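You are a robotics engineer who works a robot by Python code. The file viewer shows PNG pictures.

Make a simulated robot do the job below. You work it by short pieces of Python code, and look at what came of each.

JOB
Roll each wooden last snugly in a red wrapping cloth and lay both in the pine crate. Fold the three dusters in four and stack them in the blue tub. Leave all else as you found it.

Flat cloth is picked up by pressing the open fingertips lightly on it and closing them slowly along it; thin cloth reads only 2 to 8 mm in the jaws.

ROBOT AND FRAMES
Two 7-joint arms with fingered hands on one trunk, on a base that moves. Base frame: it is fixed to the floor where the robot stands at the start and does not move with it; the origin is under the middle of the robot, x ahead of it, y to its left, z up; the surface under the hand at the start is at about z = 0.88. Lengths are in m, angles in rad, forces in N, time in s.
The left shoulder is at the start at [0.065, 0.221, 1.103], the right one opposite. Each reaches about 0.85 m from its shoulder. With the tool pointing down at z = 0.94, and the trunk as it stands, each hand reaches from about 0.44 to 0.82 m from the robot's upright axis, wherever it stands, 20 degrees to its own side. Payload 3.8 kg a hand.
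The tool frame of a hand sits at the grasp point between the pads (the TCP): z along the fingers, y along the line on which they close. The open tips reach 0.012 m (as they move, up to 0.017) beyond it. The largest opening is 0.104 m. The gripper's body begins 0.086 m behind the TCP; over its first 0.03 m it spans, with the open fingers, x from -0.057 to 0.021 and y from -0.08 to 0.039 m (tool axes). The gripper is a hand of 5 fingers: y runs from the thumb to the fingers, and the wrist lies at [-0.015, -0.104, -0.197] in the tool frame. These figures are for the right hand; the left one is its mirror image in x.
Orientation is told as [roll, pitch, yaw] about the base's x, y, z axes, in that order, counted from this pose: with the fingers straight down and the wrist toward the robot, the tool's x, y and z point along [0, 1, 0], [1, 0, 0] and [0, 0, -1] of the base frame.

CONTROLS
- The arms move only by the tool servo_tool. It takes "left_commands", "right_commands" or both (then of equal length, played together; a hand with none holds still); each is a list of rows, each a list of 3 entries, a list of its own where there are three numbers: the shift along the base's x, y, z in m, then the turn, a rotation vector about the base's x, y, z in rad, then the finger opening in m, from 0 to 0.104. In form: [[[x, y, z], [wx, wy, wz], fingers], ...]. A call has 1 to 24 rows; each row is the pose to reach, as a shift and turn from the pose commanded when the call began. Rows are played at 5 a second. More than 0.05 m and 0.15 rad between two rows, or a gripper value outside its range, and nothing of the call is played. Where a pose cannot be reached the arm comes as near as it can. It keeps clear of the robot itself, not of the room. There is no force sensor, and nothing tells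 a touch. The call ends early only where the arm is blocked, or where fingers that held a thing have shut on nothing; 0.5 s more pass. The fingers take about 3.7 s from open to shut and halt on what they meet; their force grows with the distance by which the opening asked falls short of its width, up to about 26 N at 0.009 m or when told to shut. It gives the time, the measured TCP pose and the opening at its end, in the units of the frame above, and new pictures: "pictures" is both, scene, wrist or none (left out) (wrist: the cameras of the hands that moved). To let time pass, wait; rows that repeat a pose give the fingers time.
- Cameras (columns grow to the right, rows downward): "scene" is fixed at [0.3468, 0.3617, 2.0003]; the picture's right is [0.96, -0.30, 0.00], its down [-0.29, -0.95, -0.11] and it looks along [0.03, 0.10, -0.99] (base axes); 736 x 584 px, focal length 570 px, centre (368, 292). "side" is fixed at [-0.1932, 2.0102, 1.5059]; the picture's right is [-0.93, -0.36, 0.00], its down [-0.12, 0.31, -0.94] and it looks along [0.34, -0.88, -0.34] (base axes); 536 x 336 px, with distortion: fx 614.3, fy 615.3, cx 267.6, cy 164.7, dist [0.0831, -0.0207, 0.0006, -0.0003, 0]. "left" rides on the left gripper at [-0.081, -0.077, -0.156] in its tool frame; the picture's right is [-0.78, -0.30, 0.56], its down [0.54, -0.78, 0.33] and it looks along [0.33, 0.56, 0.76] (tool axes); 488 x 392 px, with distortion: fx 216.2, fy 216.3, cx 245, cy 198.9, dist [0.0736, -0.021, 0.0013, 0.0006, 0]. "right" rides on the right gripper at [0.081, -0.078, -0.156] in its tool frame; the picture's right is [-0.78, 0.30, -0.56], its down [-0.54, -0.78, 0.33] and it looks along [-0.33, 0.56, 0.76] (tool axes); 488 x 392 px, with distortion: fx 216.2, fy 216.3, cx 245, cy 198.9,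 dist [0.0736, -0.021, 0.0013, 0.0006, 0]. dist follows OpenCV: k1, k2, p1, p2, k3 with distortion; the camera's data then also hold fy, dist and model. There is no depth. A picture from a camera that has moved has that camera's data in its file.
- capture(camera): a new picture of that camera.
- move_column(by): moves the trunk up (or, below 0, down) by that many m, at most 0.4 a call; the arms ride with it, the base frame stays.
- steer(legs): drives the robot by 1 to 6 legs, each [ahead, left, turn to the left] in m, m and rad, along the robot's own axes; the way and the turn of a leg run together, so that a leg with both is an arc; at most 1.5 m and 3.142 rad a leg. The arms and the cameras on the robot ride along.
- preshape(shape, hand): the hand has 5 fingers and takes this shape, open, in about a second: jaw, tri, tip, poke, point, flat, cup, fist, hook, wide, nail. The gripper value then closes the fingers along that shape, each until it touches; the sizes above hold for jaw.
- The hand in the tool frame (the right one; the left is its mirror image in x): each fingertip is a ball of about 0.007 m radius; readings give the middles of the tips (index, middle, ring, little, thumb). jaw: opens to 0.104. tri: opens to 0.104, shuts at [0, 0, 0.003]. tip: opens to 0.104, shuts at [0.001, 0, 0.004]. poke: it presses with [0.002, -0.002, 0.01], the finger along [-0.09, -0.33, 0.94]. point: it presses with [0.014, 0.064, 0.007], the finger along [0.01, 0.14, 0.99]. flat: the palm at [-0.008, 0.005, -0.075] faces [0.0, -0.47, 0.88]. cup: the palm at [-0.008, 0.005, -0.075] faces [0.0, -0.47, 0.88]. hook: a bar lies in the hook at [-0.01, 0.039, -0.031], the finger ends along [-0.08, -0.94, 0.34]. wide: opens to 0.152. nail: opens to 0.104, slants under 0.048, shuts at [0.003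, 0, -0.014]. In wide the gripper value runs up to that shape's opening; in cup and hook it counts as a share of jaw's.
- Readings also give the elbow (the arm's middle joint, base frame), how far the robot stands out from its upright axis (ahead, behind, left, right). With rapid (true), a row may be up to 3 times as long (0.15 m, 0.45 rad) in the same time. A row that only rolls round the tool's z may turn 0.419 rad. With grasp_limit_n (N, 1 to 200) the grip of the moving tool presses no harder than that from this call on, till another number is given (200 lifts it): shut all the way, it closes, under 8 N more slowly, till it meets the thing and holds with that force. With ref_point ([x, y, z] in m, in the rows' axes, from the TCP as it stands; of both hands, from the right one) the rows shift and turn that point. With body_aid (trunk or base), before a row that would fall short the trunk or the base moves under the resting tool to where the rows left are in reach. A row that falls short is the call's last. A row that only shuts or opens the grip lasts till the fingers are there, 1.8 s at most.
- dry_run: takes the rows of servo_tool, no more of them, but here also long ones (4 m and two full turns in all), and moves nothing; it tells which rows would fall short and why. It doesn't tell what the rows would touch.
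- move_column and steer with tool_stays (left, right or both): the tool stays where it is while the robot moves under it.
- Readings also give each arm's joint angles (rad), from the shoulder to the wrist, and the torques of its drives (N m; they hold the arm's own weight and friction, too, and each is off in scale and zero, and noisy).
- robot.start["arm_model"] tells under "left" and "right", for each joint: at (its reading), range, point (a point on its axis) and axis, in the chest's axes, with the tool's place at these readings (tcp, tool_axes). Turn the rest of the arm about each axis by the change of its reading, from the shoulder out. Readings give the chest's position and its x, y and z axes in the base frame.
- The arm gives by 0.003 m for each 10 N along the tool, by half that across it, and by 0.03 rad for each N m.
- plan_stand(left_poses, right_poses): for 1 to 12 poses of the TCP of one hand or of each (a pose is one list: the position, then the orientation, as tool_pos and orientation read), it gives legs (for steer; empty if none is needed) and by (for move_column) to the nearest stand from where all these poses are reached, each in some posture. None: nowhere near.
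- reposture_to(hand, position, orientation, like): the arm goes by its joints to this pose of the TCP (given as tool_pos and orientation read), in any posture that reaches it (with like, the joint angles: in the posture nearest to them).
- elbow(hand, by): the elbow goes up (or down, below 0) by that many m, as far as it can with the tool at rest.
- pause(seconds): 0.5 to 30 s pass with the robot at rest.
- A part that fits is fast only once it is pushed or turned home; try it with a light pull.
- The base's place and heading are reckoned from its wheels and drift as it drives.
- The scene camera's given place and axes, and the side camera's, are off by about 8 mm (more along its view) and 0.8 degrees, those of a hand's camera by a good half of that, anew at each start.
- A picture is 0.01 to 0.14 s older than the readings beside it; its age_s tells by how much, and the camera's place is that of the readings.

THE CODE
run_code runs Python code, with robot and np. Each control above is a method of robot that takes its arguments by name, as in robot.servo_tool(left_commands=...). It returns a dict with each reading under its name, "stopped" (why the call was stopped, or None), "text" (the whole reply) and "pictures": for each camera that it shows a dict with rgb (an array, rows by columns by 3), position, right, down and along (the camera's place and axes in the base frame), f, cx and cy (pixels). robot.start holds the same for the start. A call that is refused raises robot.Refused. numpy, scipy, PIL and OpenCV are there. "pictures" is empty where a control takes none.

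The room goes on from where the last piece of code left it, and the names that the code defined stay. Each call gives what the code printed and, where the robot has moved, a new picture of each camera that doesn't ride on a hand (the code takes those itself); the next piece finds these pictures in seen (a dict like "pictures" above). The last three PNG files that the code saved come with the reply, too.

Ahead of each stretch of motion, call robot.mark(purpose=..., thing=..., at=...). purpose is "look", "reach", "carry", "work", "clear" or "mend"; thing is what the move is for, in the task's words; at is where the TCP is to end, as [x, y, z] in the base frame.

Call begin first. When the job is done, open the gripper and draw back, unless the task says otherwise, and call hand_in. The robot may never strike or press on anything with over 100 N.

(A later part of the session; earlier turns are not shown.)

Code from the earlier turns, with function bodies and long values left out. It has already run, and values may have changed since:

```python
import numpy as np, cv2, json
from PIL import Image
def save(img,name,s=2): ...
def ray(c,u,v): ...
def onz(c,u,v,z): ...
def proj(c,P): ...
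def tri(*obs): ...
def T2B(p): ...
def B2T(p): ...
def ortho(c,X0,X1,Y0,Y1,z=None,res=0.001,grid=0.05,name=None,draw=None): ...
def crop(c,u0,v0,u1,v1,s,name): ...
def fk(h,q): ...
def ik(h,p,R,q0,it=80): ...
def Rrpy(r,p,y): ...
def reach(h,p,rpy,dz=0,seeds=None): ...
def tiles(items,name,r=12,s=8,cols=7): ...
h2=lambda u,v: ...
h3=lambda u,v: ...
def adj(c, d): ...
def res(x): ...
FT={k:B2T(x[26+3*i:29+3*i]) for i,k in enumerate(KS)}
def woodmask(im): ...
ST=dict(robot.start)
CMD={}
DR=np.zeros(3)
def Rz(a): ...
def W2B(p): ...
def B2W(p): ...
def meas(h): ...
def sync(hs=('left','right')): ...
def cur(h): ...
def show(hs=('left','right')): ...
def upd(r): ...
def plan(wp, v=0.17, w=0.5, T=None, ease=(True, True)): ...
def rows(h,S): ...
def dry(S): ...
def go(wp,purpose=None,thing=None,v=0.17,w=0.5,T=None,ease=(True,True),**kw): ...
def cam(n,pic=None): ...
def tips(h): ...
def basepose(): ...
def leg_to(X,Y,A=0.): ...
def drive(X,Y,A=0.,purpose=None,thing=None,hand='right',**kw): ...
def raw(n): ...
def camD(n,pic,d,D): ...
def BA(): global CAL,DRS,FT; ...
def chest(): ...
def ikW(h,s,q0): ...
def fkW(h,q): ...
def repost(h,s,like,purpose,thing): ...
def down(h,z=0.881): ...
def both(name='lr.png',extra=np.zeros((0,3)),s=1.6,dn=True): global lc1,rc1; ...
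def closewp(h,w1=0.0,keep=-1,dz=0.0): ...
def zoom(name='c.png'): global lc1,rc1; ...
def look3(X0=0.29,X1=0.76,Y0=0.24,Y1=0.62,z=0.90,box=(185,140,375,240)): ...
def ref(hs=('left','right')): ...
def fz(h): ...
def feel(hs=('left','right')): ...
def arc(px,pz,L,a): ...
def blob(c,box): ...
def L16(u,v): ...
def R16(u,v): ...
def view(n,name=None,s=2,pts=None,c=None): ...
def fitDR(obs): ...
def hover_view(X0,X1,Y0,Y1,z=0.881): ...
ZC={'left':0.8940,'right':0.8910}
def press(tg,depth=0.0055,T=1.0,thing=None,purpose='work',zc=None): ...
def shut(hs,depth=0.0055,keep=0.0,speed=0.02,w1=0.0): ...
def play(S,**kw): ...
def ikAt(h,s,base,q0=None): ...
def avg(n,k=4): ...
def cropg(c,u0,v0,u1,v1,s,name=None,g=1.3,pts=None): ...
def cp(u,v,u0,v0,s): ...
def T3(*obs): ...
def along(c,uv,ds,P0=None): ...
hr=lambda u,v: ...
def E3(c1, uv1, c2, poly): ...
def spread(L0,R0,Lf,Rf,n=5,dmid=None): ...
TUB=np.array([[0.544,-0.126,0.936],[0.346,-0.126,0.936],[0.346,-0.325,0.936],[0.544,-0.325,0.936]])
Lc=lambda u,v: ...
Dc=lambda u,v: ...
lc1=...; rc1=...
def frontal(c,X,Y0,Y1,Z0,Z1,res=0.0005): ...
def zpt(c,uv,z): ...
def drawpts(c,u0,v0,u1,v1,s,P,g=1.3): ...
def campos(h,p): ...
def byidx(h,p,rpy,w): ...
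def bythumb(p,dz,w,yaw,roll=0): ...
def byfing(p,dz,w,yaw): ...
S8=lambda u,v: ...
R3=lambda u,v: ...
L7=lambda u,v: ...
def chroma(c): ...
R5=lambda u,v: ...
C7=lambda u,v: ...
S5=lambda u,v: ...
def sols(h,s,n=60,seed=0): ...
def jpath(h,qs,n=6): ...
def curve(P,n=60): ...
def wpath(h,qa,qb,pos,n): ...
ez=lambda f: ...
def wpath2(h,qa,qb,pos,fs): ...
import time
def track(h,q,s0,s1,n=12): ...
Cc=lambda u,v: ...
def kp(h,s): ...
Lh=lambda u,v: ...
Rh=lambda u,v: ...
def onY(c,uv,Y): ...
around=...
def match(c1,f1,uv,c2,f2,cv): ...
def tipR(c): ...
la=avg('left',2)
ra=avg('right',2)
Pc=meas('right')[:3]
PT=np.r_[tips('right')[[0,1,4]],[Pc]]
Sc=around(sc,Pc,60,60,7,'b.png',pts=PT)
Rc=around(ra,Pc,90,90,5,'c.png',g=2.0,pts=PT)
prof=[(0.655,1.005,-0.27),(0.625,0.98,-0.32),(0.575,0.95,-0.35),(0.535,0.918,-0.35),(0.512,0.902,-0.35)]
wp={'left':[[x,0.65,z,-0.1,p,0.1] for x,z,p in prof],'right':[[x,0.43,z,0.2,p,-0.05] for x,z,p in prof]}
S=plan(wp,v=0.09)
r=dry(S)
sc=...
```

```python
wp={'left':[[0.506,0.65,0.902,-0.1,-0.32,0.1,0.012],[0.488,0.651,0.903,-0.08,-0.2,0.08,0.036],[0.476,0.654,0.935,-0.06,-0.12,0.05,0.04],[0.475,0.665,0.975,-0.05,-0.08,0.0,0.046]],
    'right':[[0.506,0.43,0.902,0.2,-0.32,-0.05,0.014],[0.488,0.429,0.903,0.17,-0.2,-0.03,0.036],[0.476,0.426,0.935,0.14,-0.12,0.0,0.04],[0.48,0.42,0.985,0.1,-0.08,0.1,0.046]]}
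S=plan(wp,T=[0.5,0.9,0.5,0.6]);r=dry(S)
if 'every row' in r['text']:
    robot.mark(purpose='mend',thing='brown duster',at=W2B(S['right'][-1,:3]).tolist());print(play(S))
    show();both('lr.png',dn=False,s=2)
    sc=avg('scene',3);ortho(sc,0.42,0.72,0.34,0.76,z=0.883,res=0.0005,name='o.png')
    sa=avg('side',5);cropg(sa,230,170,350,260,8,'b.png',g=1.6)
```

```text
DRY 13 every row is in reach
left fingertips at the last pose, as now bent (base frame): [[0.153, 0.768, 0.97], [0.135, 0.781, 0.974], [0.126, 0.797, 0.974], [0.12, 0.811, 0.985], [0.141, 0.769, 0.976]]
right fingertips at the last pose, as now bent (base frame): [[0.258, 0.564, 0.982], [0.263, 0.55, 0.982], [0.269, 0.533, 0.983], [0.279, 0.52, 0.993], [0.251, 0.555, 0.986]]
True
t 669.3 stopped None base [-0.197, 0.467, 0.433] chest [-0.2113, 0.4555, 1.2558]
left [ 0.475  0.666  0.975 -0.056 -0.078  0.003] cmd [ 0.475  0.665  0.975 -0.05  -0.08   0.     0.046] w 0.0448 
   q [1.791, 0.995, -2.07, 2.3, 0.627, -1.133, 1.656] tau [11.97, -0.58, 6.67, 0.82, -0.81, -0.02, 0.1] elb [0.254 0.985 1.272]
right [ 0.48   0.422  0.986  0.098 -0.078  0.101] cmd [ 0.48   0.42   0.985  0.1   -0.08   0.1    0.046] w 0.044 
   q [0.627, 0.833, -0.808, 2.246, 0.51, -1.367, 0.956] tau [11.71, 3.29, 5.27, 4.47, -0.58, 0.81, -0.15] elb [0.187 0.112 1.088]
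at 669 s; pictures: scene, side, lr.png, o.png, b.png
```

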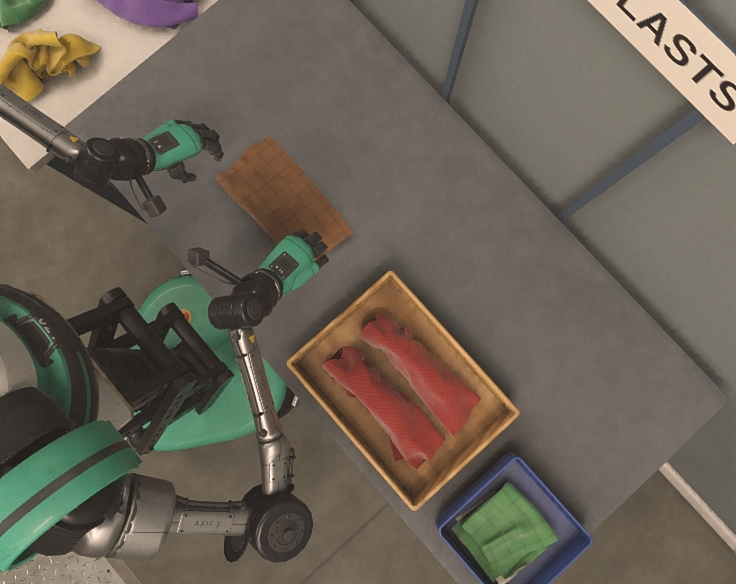

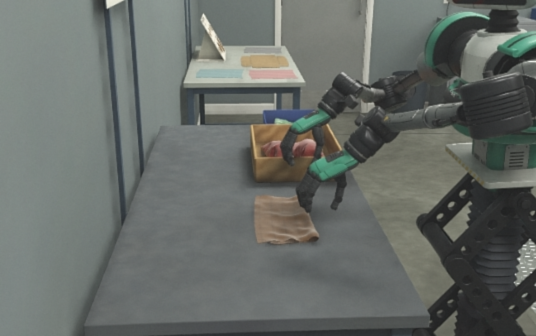

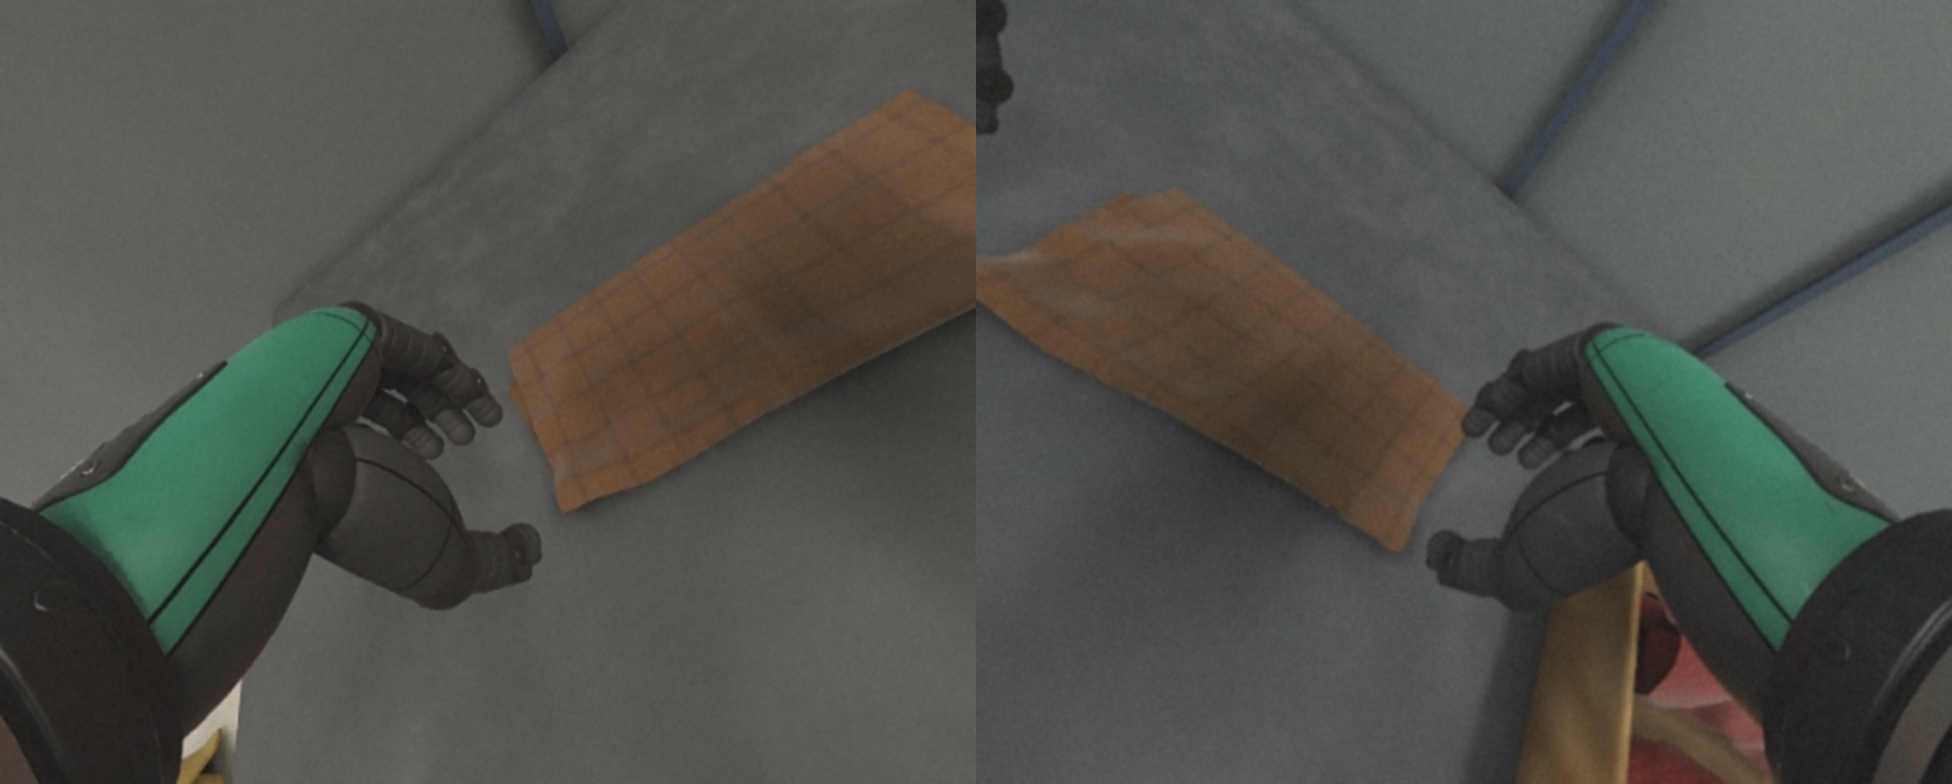

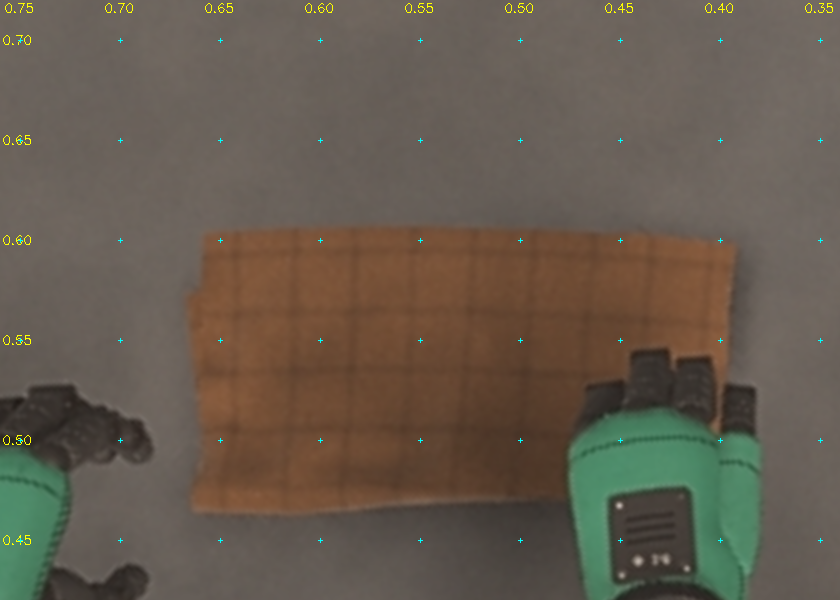

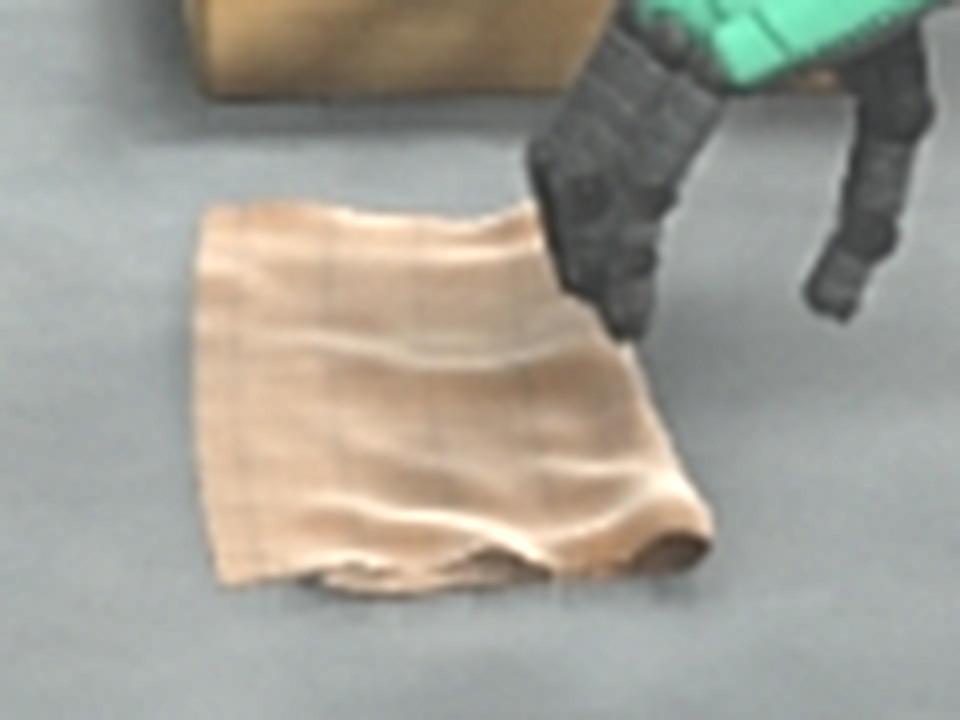

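```python
print('L',[zpt(lc1,h2(*u),z) for u,z in (((563,513),0.887),((509,351),0.882),((909,90),0.883),((800,395),0.887))])
print('R',[zpt(rc1,hr(*u),z) for u,z in (((1401,553),0.887),((1179,188),0.882),((1467,410),0.883),((1200,432),0.887))])
print(ZC,basepose())
for (xl,xr) in ((0.492,0.578),(0.578,0.492)):
    wp={'left':[[xl,0.64,0.98,0,-0.04,-0.8,0.064],[xl,0.58,0.95,0,-0.02,-1.57,0.064],[xl,0.545,0.905,0,-0.02,-1.57,0.064]],
        'right':[[xr,0.44,0.985,0,-0.04,0.8,0.064],[xr,0.50,0.95,0,-0.02,1.57,0.064],[xr,0.545,0.905,0,-0.02,1.57,0.064]]}
    r=dry(plan(wp))
```

```text
L [array([0.479, 0.668, 0.887]), array([0.615, 0.662, 0.882]), array([0.609, 0.395, 0.883]), array([0.479, 0.537, 0.887])]
R [array([0.475, 0.406, 0.887]), array([0.613, 0.66 , 0.882]), array([0.6  , 0.406, 0.883]), array([0.475, 0.537, 0.887])]
{'left': 0.894, 'right': 0.891} [ 0.041  0.543 -0.028]
DRY 18 every row is in reach
left fingertips at the last pose, as now bent (base frame): [[0.213, 0.641, 0.902], [0.229, 0.649, 0.902], [0.244, 0.656, 0.906], [0.258, 0.661, 0.918], [0.192, 0.698, 0.901]]
right fingertips at the last pose, as now bent (base frame): [[0.263, 0.734, 0.901], [0.279, 0.742, 0.902], [0.294, 0.749, 0.906], [0.306, 0.757, 0.918], [0.296, 0.683, 0.901]]
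DRY 18 every row is in reach
left fingertips at the last pose, as now bent (base frame): [[0.29, 0.679, 0.902], [0.306, 0.687, 0.902], [0.321, 0.694, 0.906], [0.335, 0.699, 0.918], [0.269, 0.736, 0.901]]
right fingertips at the last pose, as now bent (base frame): [[0.186, 0.696, 0.901], [0.201, 0.703, 0.902], [0.217, 0.711, 0.906], [0.229, 0.719, 0.918], [0.219, 0.645, 0.901]]
at 669 s; pictures: scene, side
```

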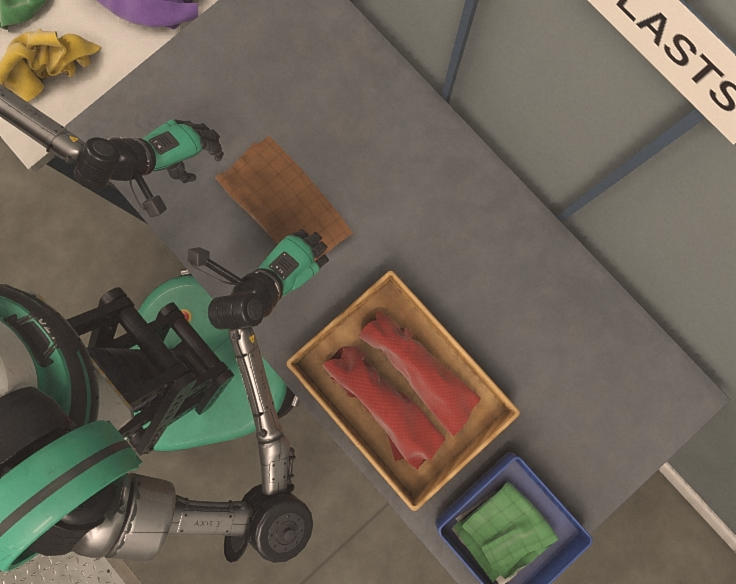

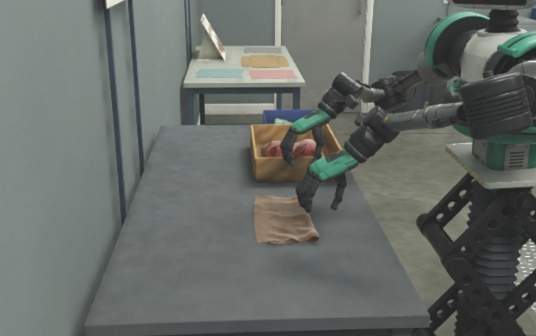

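```python
Yc=0.534;xl=0.489;xr=0.577
wp={'left':[[0.48,0.665,0.98,0.0,-0.05,-0.75,0.058],[xl-0.004,0.625,0.965,0.07,-0.025,-1.5,0.064],[xl-0.003,0.565,0.935,0.07,-0.025,-1.57,0.064],[xl,Yc,0.912,0.07,-0.025,-1.57,0.064]],
    'right':[[0.54,0.42,0.985,0.06,-0.05,0.8,0.058],[xr+0.004,0.445,0.965,0.03,-0.025,1.5,0.064],[xr+0.003,0.503,0.935,0.03,-0.025,1.57,0.064],[xr,Yc,0.91,0.03,-0.025,1.57,0.064]]}
S=plan(wp,v=0.1,w=0.6);r=dry(S)
if 'every row' in r['text']:
    robot.mark(purpose='mend',thing='brown duster',at=W2B(S['right'][-1,:3]).tolist());print(play(S))
    show();both('lr.png',dn=True,s=2)
    sa=avg('side',5);cropg(sa,230,110,350,260,6,'b.png',g=1.6)
```

```text
DRY 19 every row is in reach
left fingertips at the last pose, as now bent (base frame): [[0.216, 0.63, 0.908], [0.231, 0.638, 0.909], [0.246, 0.644, 0.915], [0.26, 0.649, 0.928], [0.194, 0.687, 0.908]]
right fingertips at the last pose, as now bent (base frame): [[0.267, 0.724, 0.907], [0.282, 0.731, 0.906], [0.298, 0.739, 0.91], [0.311, 0.747, 0.921], [0.3, 0.673, 0.906]]
True
t 673.6 stopped None base [-0.197, 0.467, 0.433] chest [-0.2112, 0.4554, 1.2564]
left [ 0.489  0.536  0.912  0.068 -0.026 -1.568] cmd [ 0.489  0.534  0.912  0.07  -0.025 -1.57   0.064] w 0.0632 
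   q [1.613, 0.607, -1.988, 1.667, 1.983, -0.564, -0.813] tau [16.43, 0.65, 7.54, 0.37, 0.23, 0.68, 0.1] elb [0.327 0.898 1.242]
right [ 0.577  0.536  0.91   0.031 -0.025  1.571] cmd [ 0.577  0.534  0.91   0.03  -0.025  1.57   0.064] w 0.0632 
   q [1.051, 0.232, -0.984, 1.011, 1.475, -1.274, -1.068] tau [18.27, -0.4, 4.66, 5.23, 0.55, 0.68, -0.08] elb [0.31  0.268 1.113]
at 674 s; pictures: scene, side, lr.png, b.png
```

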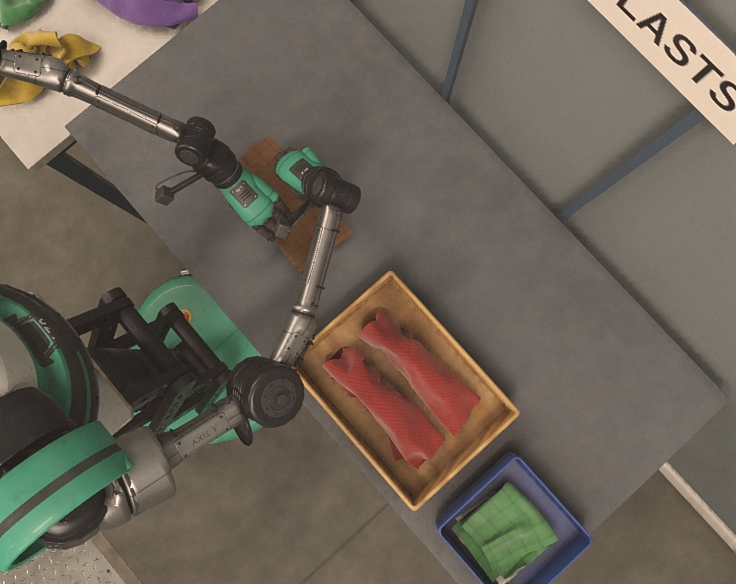

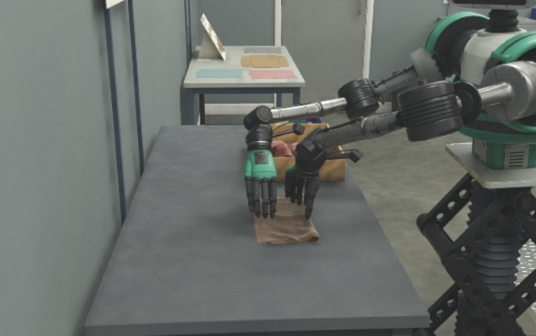

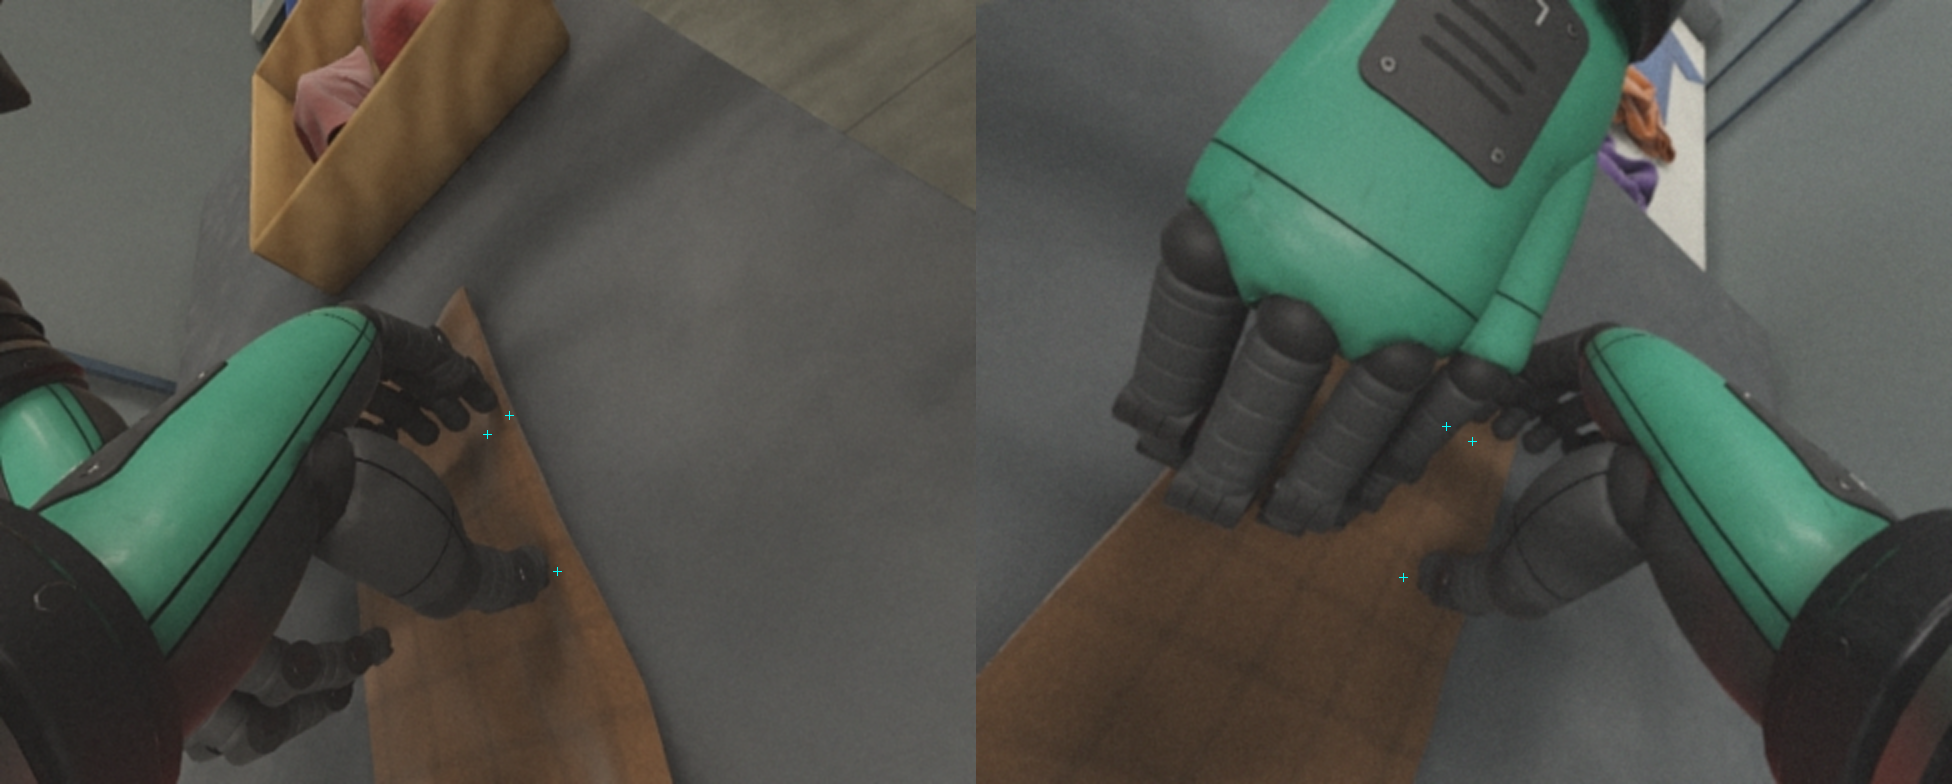

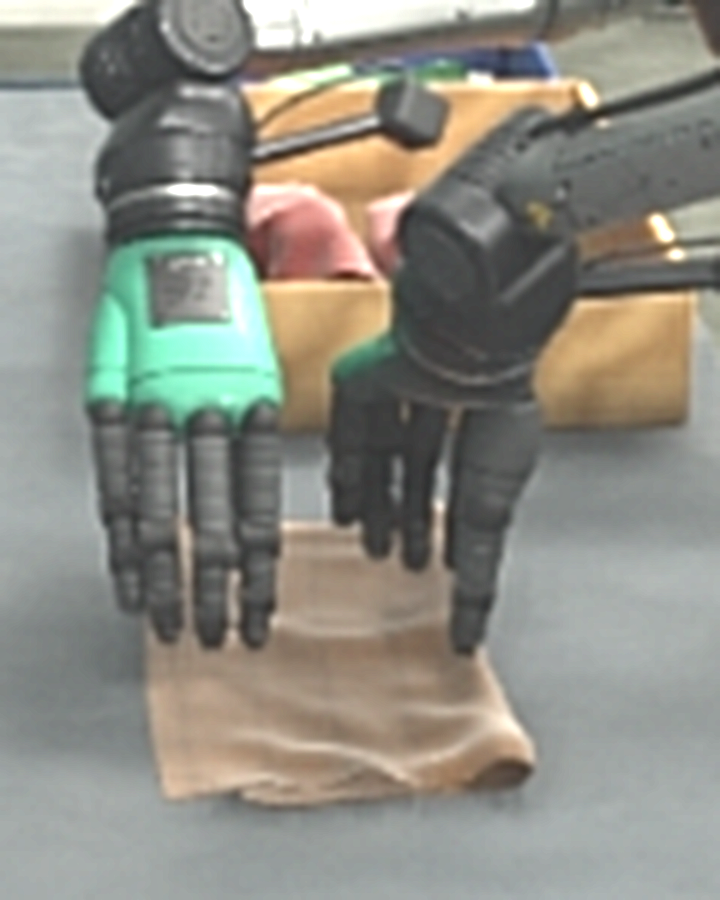

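```python
press({'left':[0.495,Yc],'right':[0.575,Yc]},depth=0.005,T=1.0,thing='brown duster',purpose='mend')
```

```text
left z 0.8962 err mm [-1.   0.3  7.2  1.   4.   4.1] w 0.0632 Fz 11.8 tipz [0.892 0.894 0.892] y [ 0.039  0.037 -0.041]
right z 0.8918 err mm [-0.5  2.4  5.8 -4.   6.   1.1] w 0.0632 Fz 9.4 tipz [0.889 0.888 0.888] y [ 0.038  0.039 -0.04 ]
at 675 s; pictures: scene, side
```

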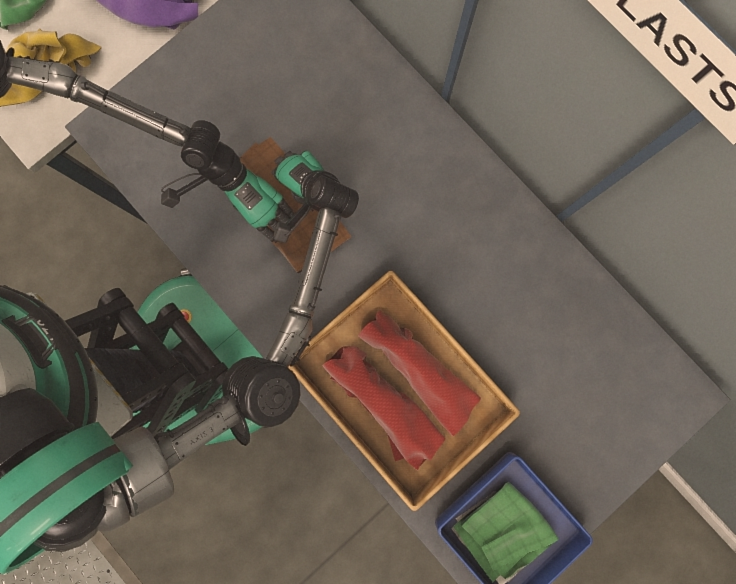

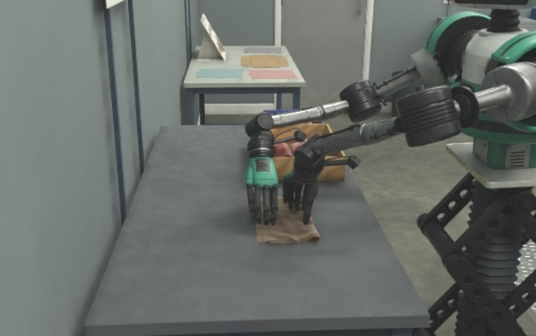

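```python
shut(['left','right'],keep=0.0,w1=0.018)
show();both('lr.png',s=2,dn=False)
sc=avg('scene',3);ortho(sc,0.42,0.72,0.34,0.76,z=0.883,res=0.0005,name='o.png')
sa=avg('side',5);cropg(sa,230,160,350,260,8,'b.png',g=1.6)
```

```text
left z 0.8951 err mm [ 0.6  0.2  4.4  1.  -8.   2.1] w 0.017 Fz 7.6 tipz [0.892 0.894 0.895] y [ 0.011  0.015 -0.005]
right z 0.8898 err mm [-0.3  2.6  3.5 -2.  -6.   1.1] w 0.0189 Fz 6.9 tipz [0.887 0.889 0.89 ] y [ 0.014  0.016 -0.004]
t 680.7 stopped None base [-0.197, 0.467, 0.433] chest [-0.2125, 0.4548, 1.2563]
left [ 0.496  0.534  0.895  0.071 -0.033 -1.568] cmd [ 0.495  0.534  0.891  0.07  -0.025 -1.57   0.018] w 0.017 
   q [1.553, 0.588, -1.965, 1.607, 1.986, -0.559, -0.86] tau [13.08, 0.98, 4.7, 0.22, -0.07, -0.2, -0.04] elb [0.328 0.892 1.227]
right [ 0.575  0.537  0.89   0.028 -0.031  1.571] cmd [ 0.575  0.534  0.886  0.03  -0.025  1.57   0.018] w 0.0189 
   q [1.023, 0.22, -0.983, 0.974, 1.47, -1.244, -1.11] tau [15.18, -0.02, 2.54, 3.21, -0.12, 0.19, -0.21] elb [0.306 0.272 1.106]
at 681 s; pictures: scene, side, lr.png, o.png, b.png
```

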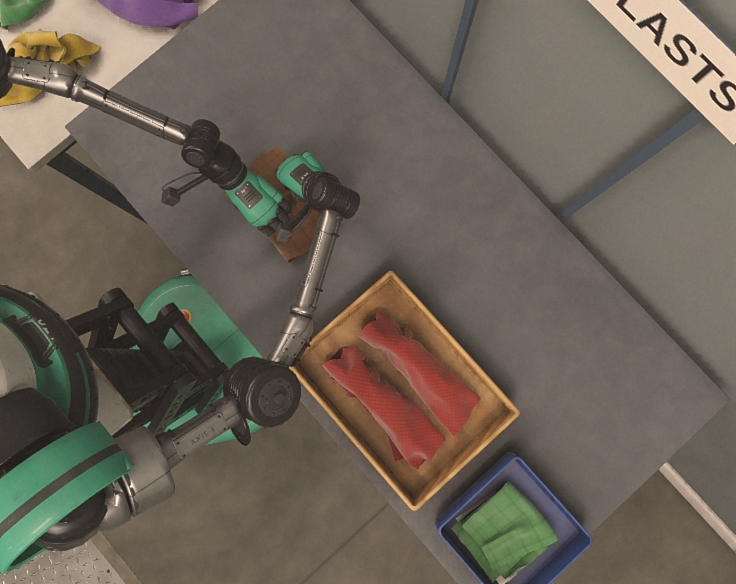

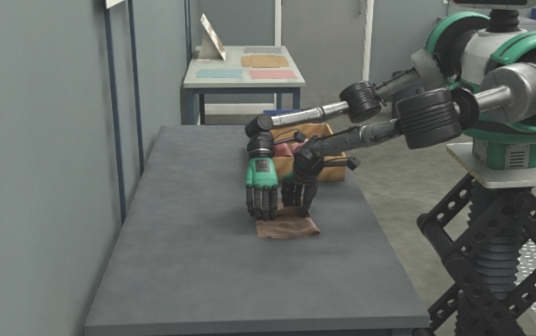

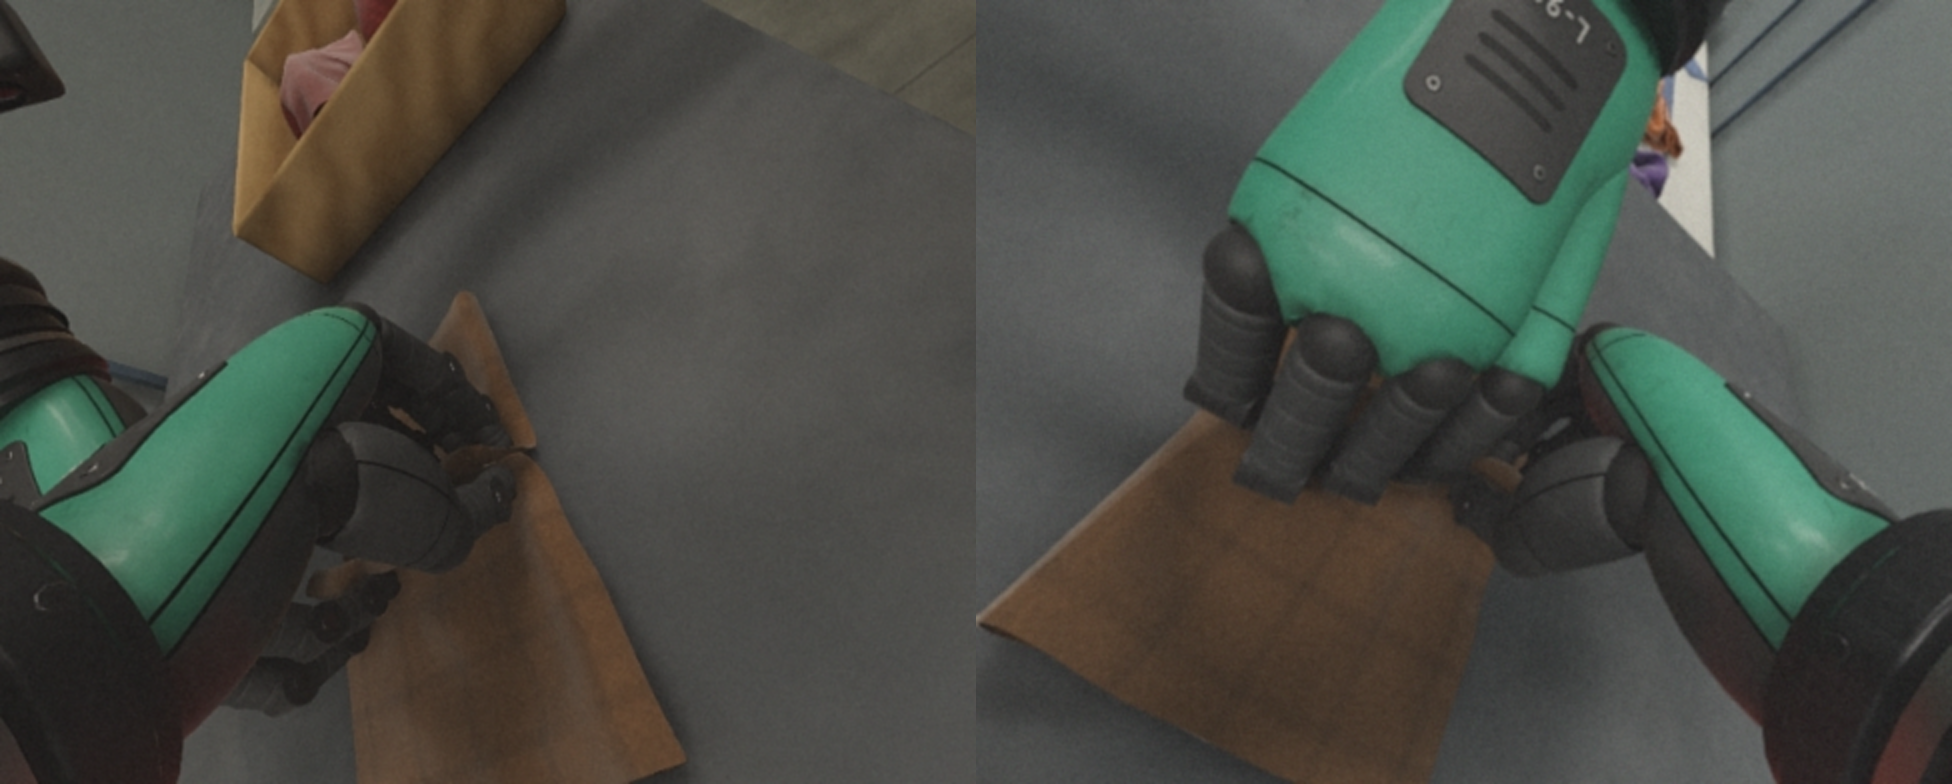

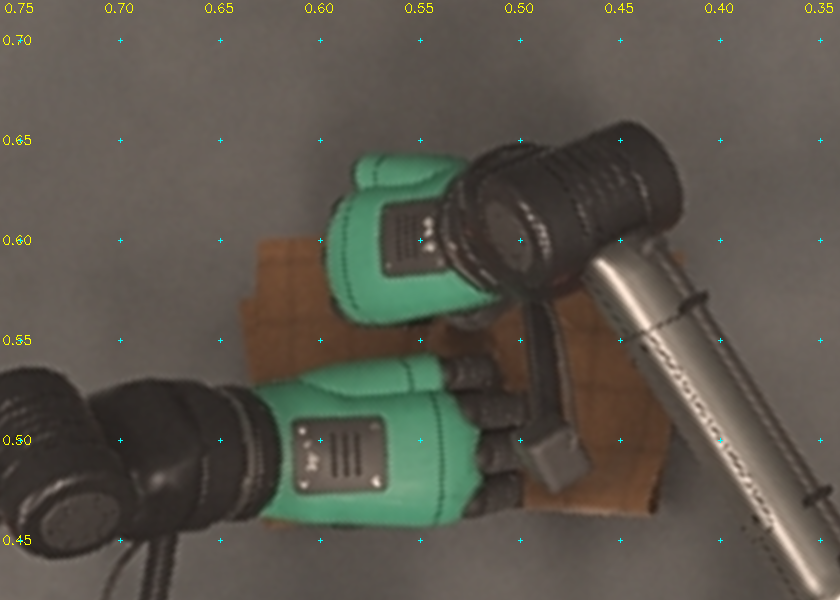

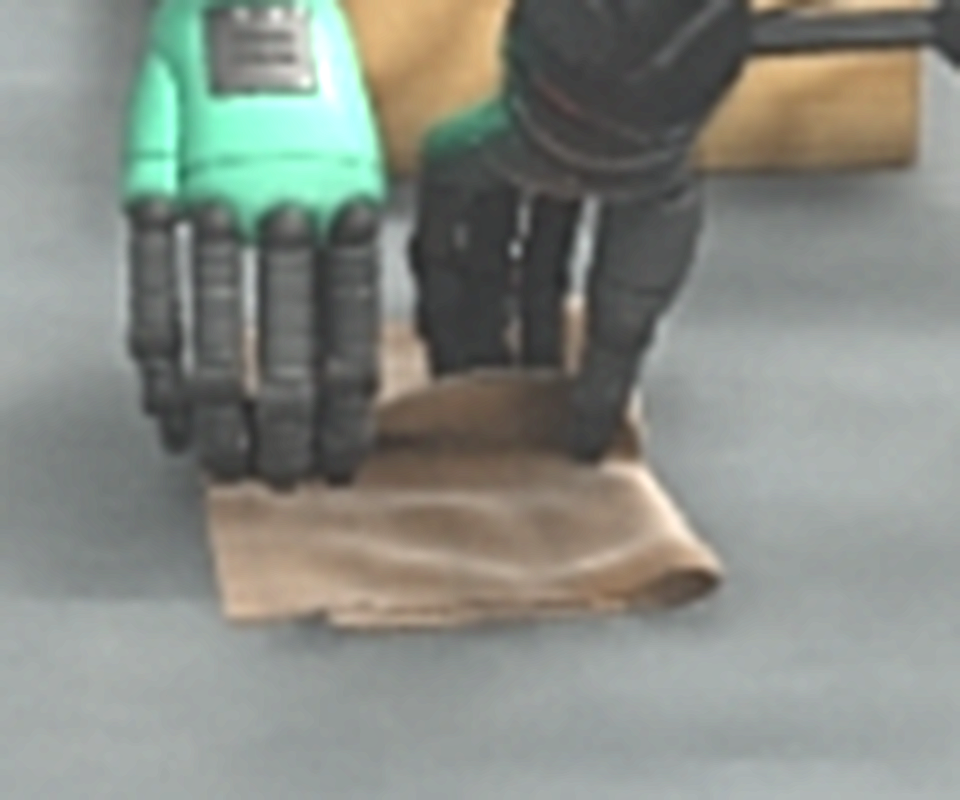

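```python
go({'left':[[0.495,0.535,0.894,None,None,None,0.0]],'right':[[0.575,0.534,0.889,None,None,None,0.0]]},'mend','brown duster',T=[1.0])
feel()
if min(ST['right_width'],ST['left_width'])>0.002:
    P=[(0,0,0.04),(0,0,0.10),(-0.03,-0.03,0.17),(-0.08,-0.12,0.205)]
    wp={'left':[[0.495+a,0.535+b,0.894+c] for a,b,c in P],'right':[[0.576+a,0.534+b,0.890+c] for a,b,c in P]}
    S=plan(wp,v=[0.06,0.09,0.12,0.12]);r=dry(S)
    if 'every row' in r['text']:
        robot.mark(purpose='carry',thing='brown duster',at=W2B(S['right'][-1,:3]).tolist());print(play(S))
    time.sleep(1);show();both('lr.png',s=2,dn=False)
    sa=avg('side',5);B=around(sa,meas('right')[:3]+[-0.04,0,-0.04],55,55,8,'b.png')
```

```text
left z 0.8964 err mm [ 0.4  0.6  2.4  1.  -6.   2.1] w 0.0067 Fz 5.4 tipz [0.893 0.895 0.895] y [ 0.011  0.011 -0.005]
right z 0.8913 err mm [ 0.   2.7  2.3 -1.  -5.  -0.9] w 0.0105 Fz 4.9 tipz [0.888 0.889 0.891] y [ 0.013  0.014 -0.004]
DRY 15 every row is in reach
left fingertips at the last pose, as now bent (base frame): [[0.195, 0.507, 1.095], [0.209, 0.516, 1.097], [0.222, 0.526, 1.1], [0.235, 0.532, 1.114], [0.192, 0.525, 1.098]]
right fingertips at the last pose, as now bent (base frame): [[0.255, 0.564, 1.091], [0.271, 0.572, 1.092], [0.288, 0.576, 1.094], [0.301, 0.585, 1.106], [0.266, 0.552, 1.095]]
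True
t 686.2 stopped None base [-0.1971, 0.467, 0.433] chest [-0.211, 0.4552, 1.2557]
left [ 0.415  0.416  1.099  0.068 -0.028 -1.571] cmd [ 0.415  0.415  1.099  0.07  -0.025 -1.57   0.   ] w 0.0062 
   q [2.032, 0.389, -1.876, 1.852, 2.005, -0.67, -0.26] tau [14.94, 1.57, 7.77, -2.14, 0.14, 0.77, 0.08] elb [0.331 0.838 1.359]
right [ 0.496  0.416  1.095  0.031 -0.026  1.571] cmd [ 0.496  0.414  1.095  0.03  -0.025  1.57   0.   ] w 0.0065 
   q [1.082, 0.698, -0.744, 1.672, 1.695, -1.588, -0.747] tau [16.5, 1.48, 5.46, 2.83, 0.45, 0.71, -0.12] elb [0.268 0.139 1.152]
b.png 256 80 8
at 687 s; pictures: scene, side, lr.png, b.png
```

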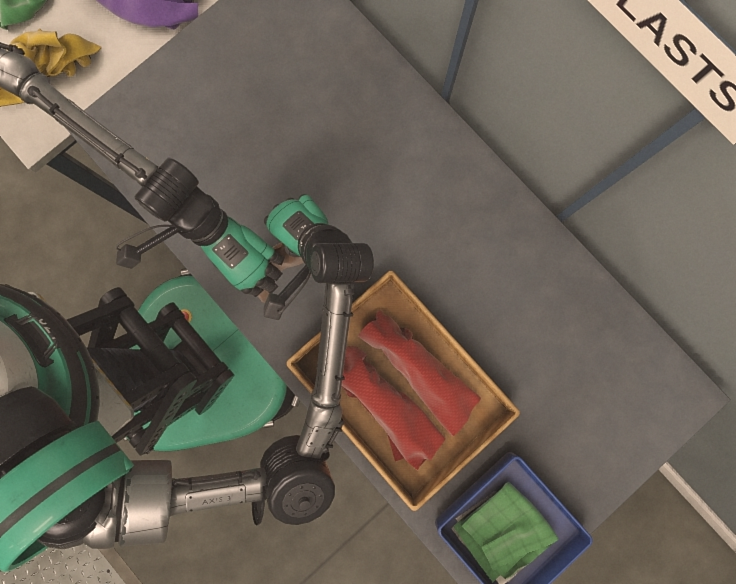

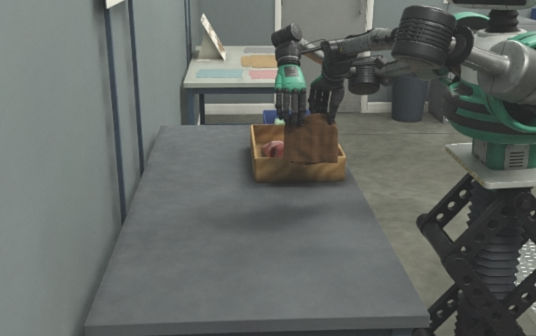

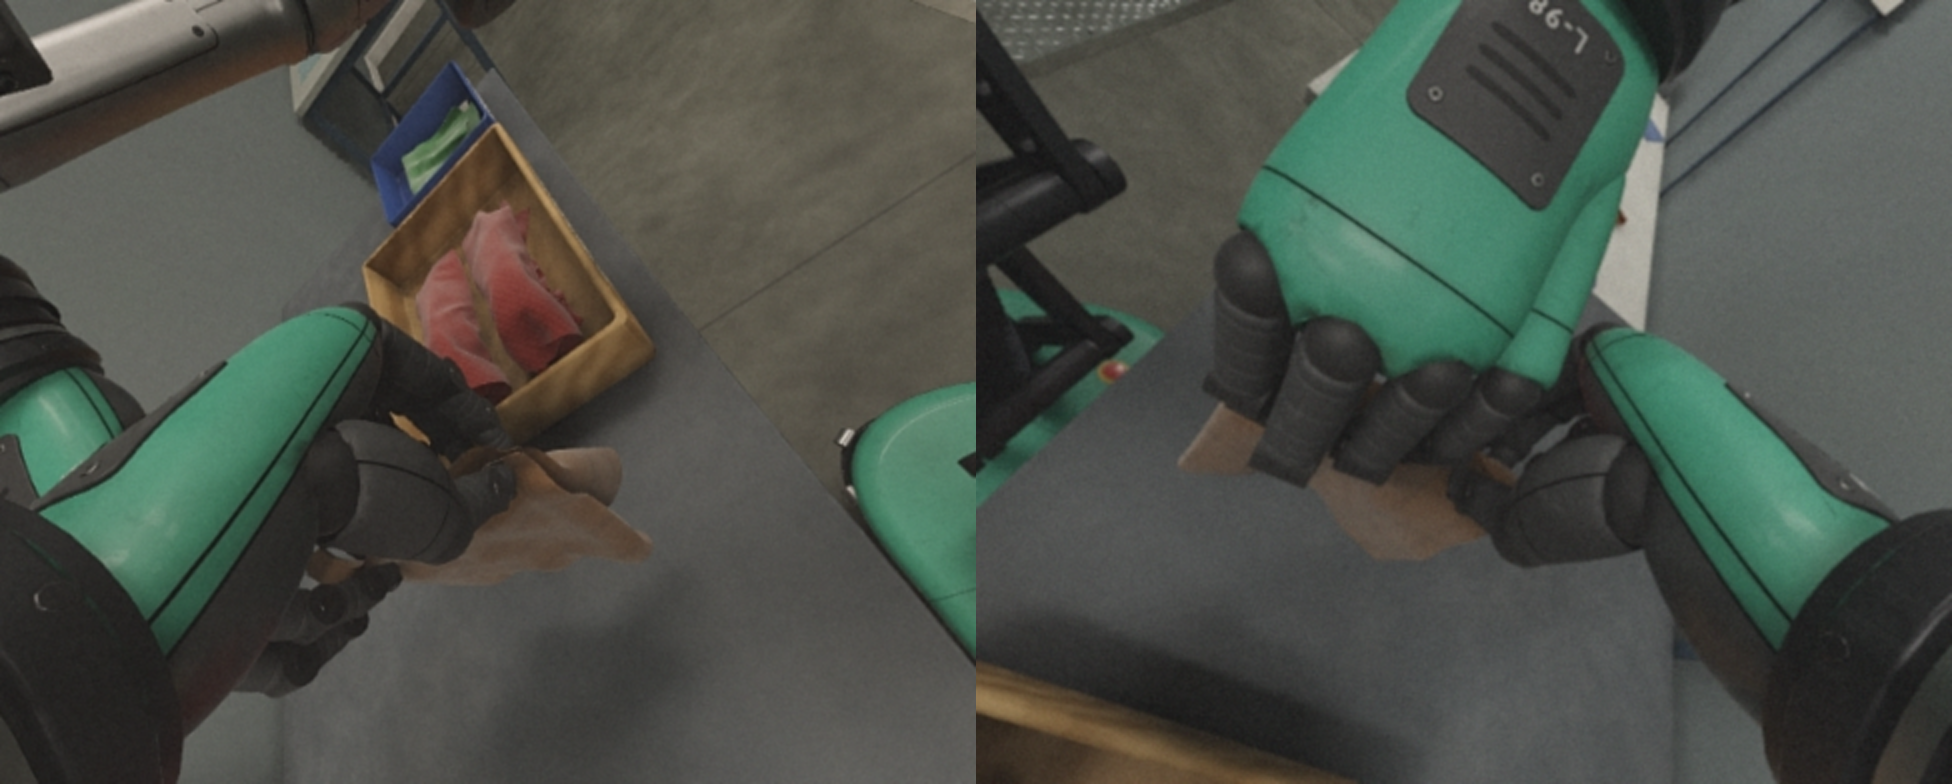

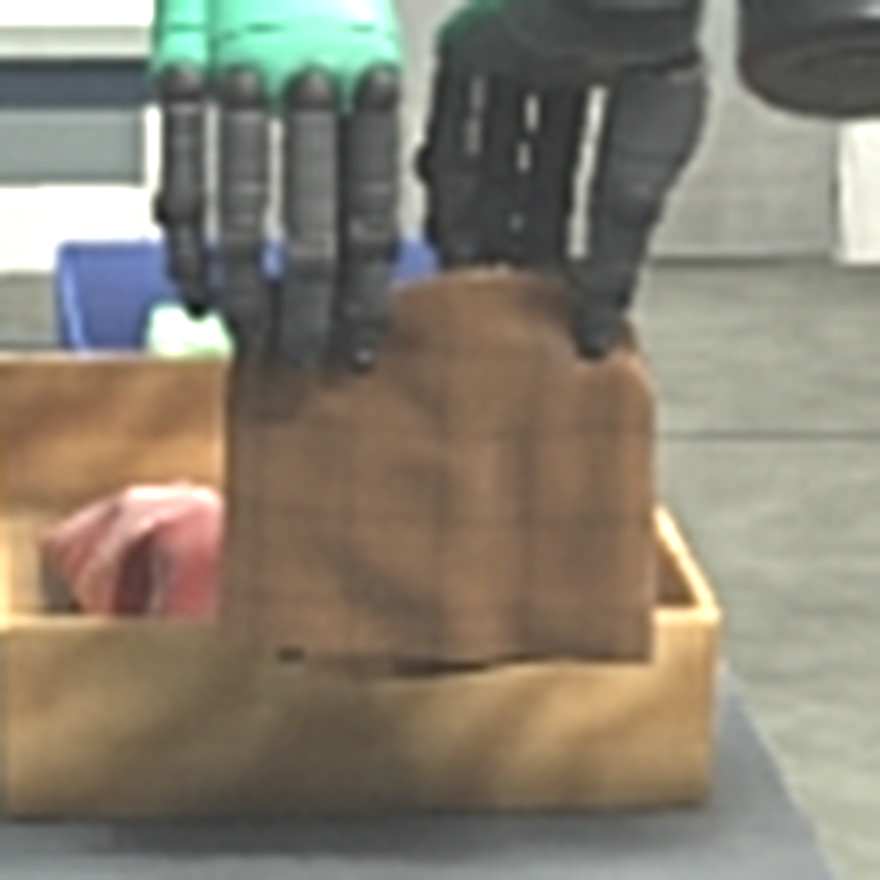

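```python
rl=raw('left')
b0=basepose();w_=B2T([*ST['robot x, y, heading'][:2],0]);DR[2]=-0.010
DR[:2]=np.array([0.033,0.522])-(np.ravel(w_)@Rz(DR[2]).T)[:2]
print(basepose())
fitDR([('left',rl,h2(497,124),FT['Cnr']),('left',rl,h2(362,265),FT['Cfr']),('left',rl,h2(455,62),TUB[2]),('left',rl,h2(371,160),TUB[3])])
sync();CMD['right'][2]=0.0;CMD['left'][2]=0.0;show()
PT=np.r_[np.array([FT[k] for k in ('Cfl','Cfr','Cnl','Cnr')]),np.array(TUB)]
la=avg('left',2);cropg(la,160,20,350,240,4,'a.png',g=1.5,pts=PT)
sc=avg('scene',2);Sc=around(sc,meas('right')[:3],80,80,5,'c.png',pts=np.r_[tips('left')[[0,4]],tips('right')[[0,4]]])
sa=avg('side',3);B=around(sa,meas('right')[:3]+[-0.04,0,-0.04],55,55,8,'b.png',pts=np.r_[tips('left')[[0,4]],tips('right')[[0,1,4]]])
```

```text
[ 0.033  0.522 -0.002]
DR [ 0.006  0.023 -0.01 ] res [-0.6 -0.4  0.4  0.8 -0.5 -0.1  1.4  0.  -0.6  0.5 -0. ] base [ 0.024  0.53  -0.002]
t 686.2 stopped None base [-0.1971, 0.467, 0.433] chest [-0.211, 0.4552, 1.2557]
left [ 0.401  0.413  1.099  0.068 -0.028 -1.545] cmd [ 0.401  0.413  1.099  0.068 -0.028 -1.545  0.   ] w 0.0062 
   q [2.032, 0.389, -1.876, 1.852, 2.005, -0.67, -0.26] tau [14.94, 1.57, 7.77, -2.14, 0.14, 0.77, 0.08] elb [0.306 0.832 1.359]
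right [ 0.482  0.414  1.095  0.031 -0.026  1.597] cmd [ 0.482  0.414  1.095  0.031 -0.026  1.597  0.   ] w 0.0065 
   q [1.082, 0.698, -0.744, 1.672, 1.695, -1.588, -0.747] tau [16.5, 1.48, 5.46, 2.83, 0.45, 0.71, -0.12] elb [0.262 0.132 1.152]
c.png 205 161 5
b.png 261 80 8
at 687 s; pictures: a.png, c.png, b.png
```

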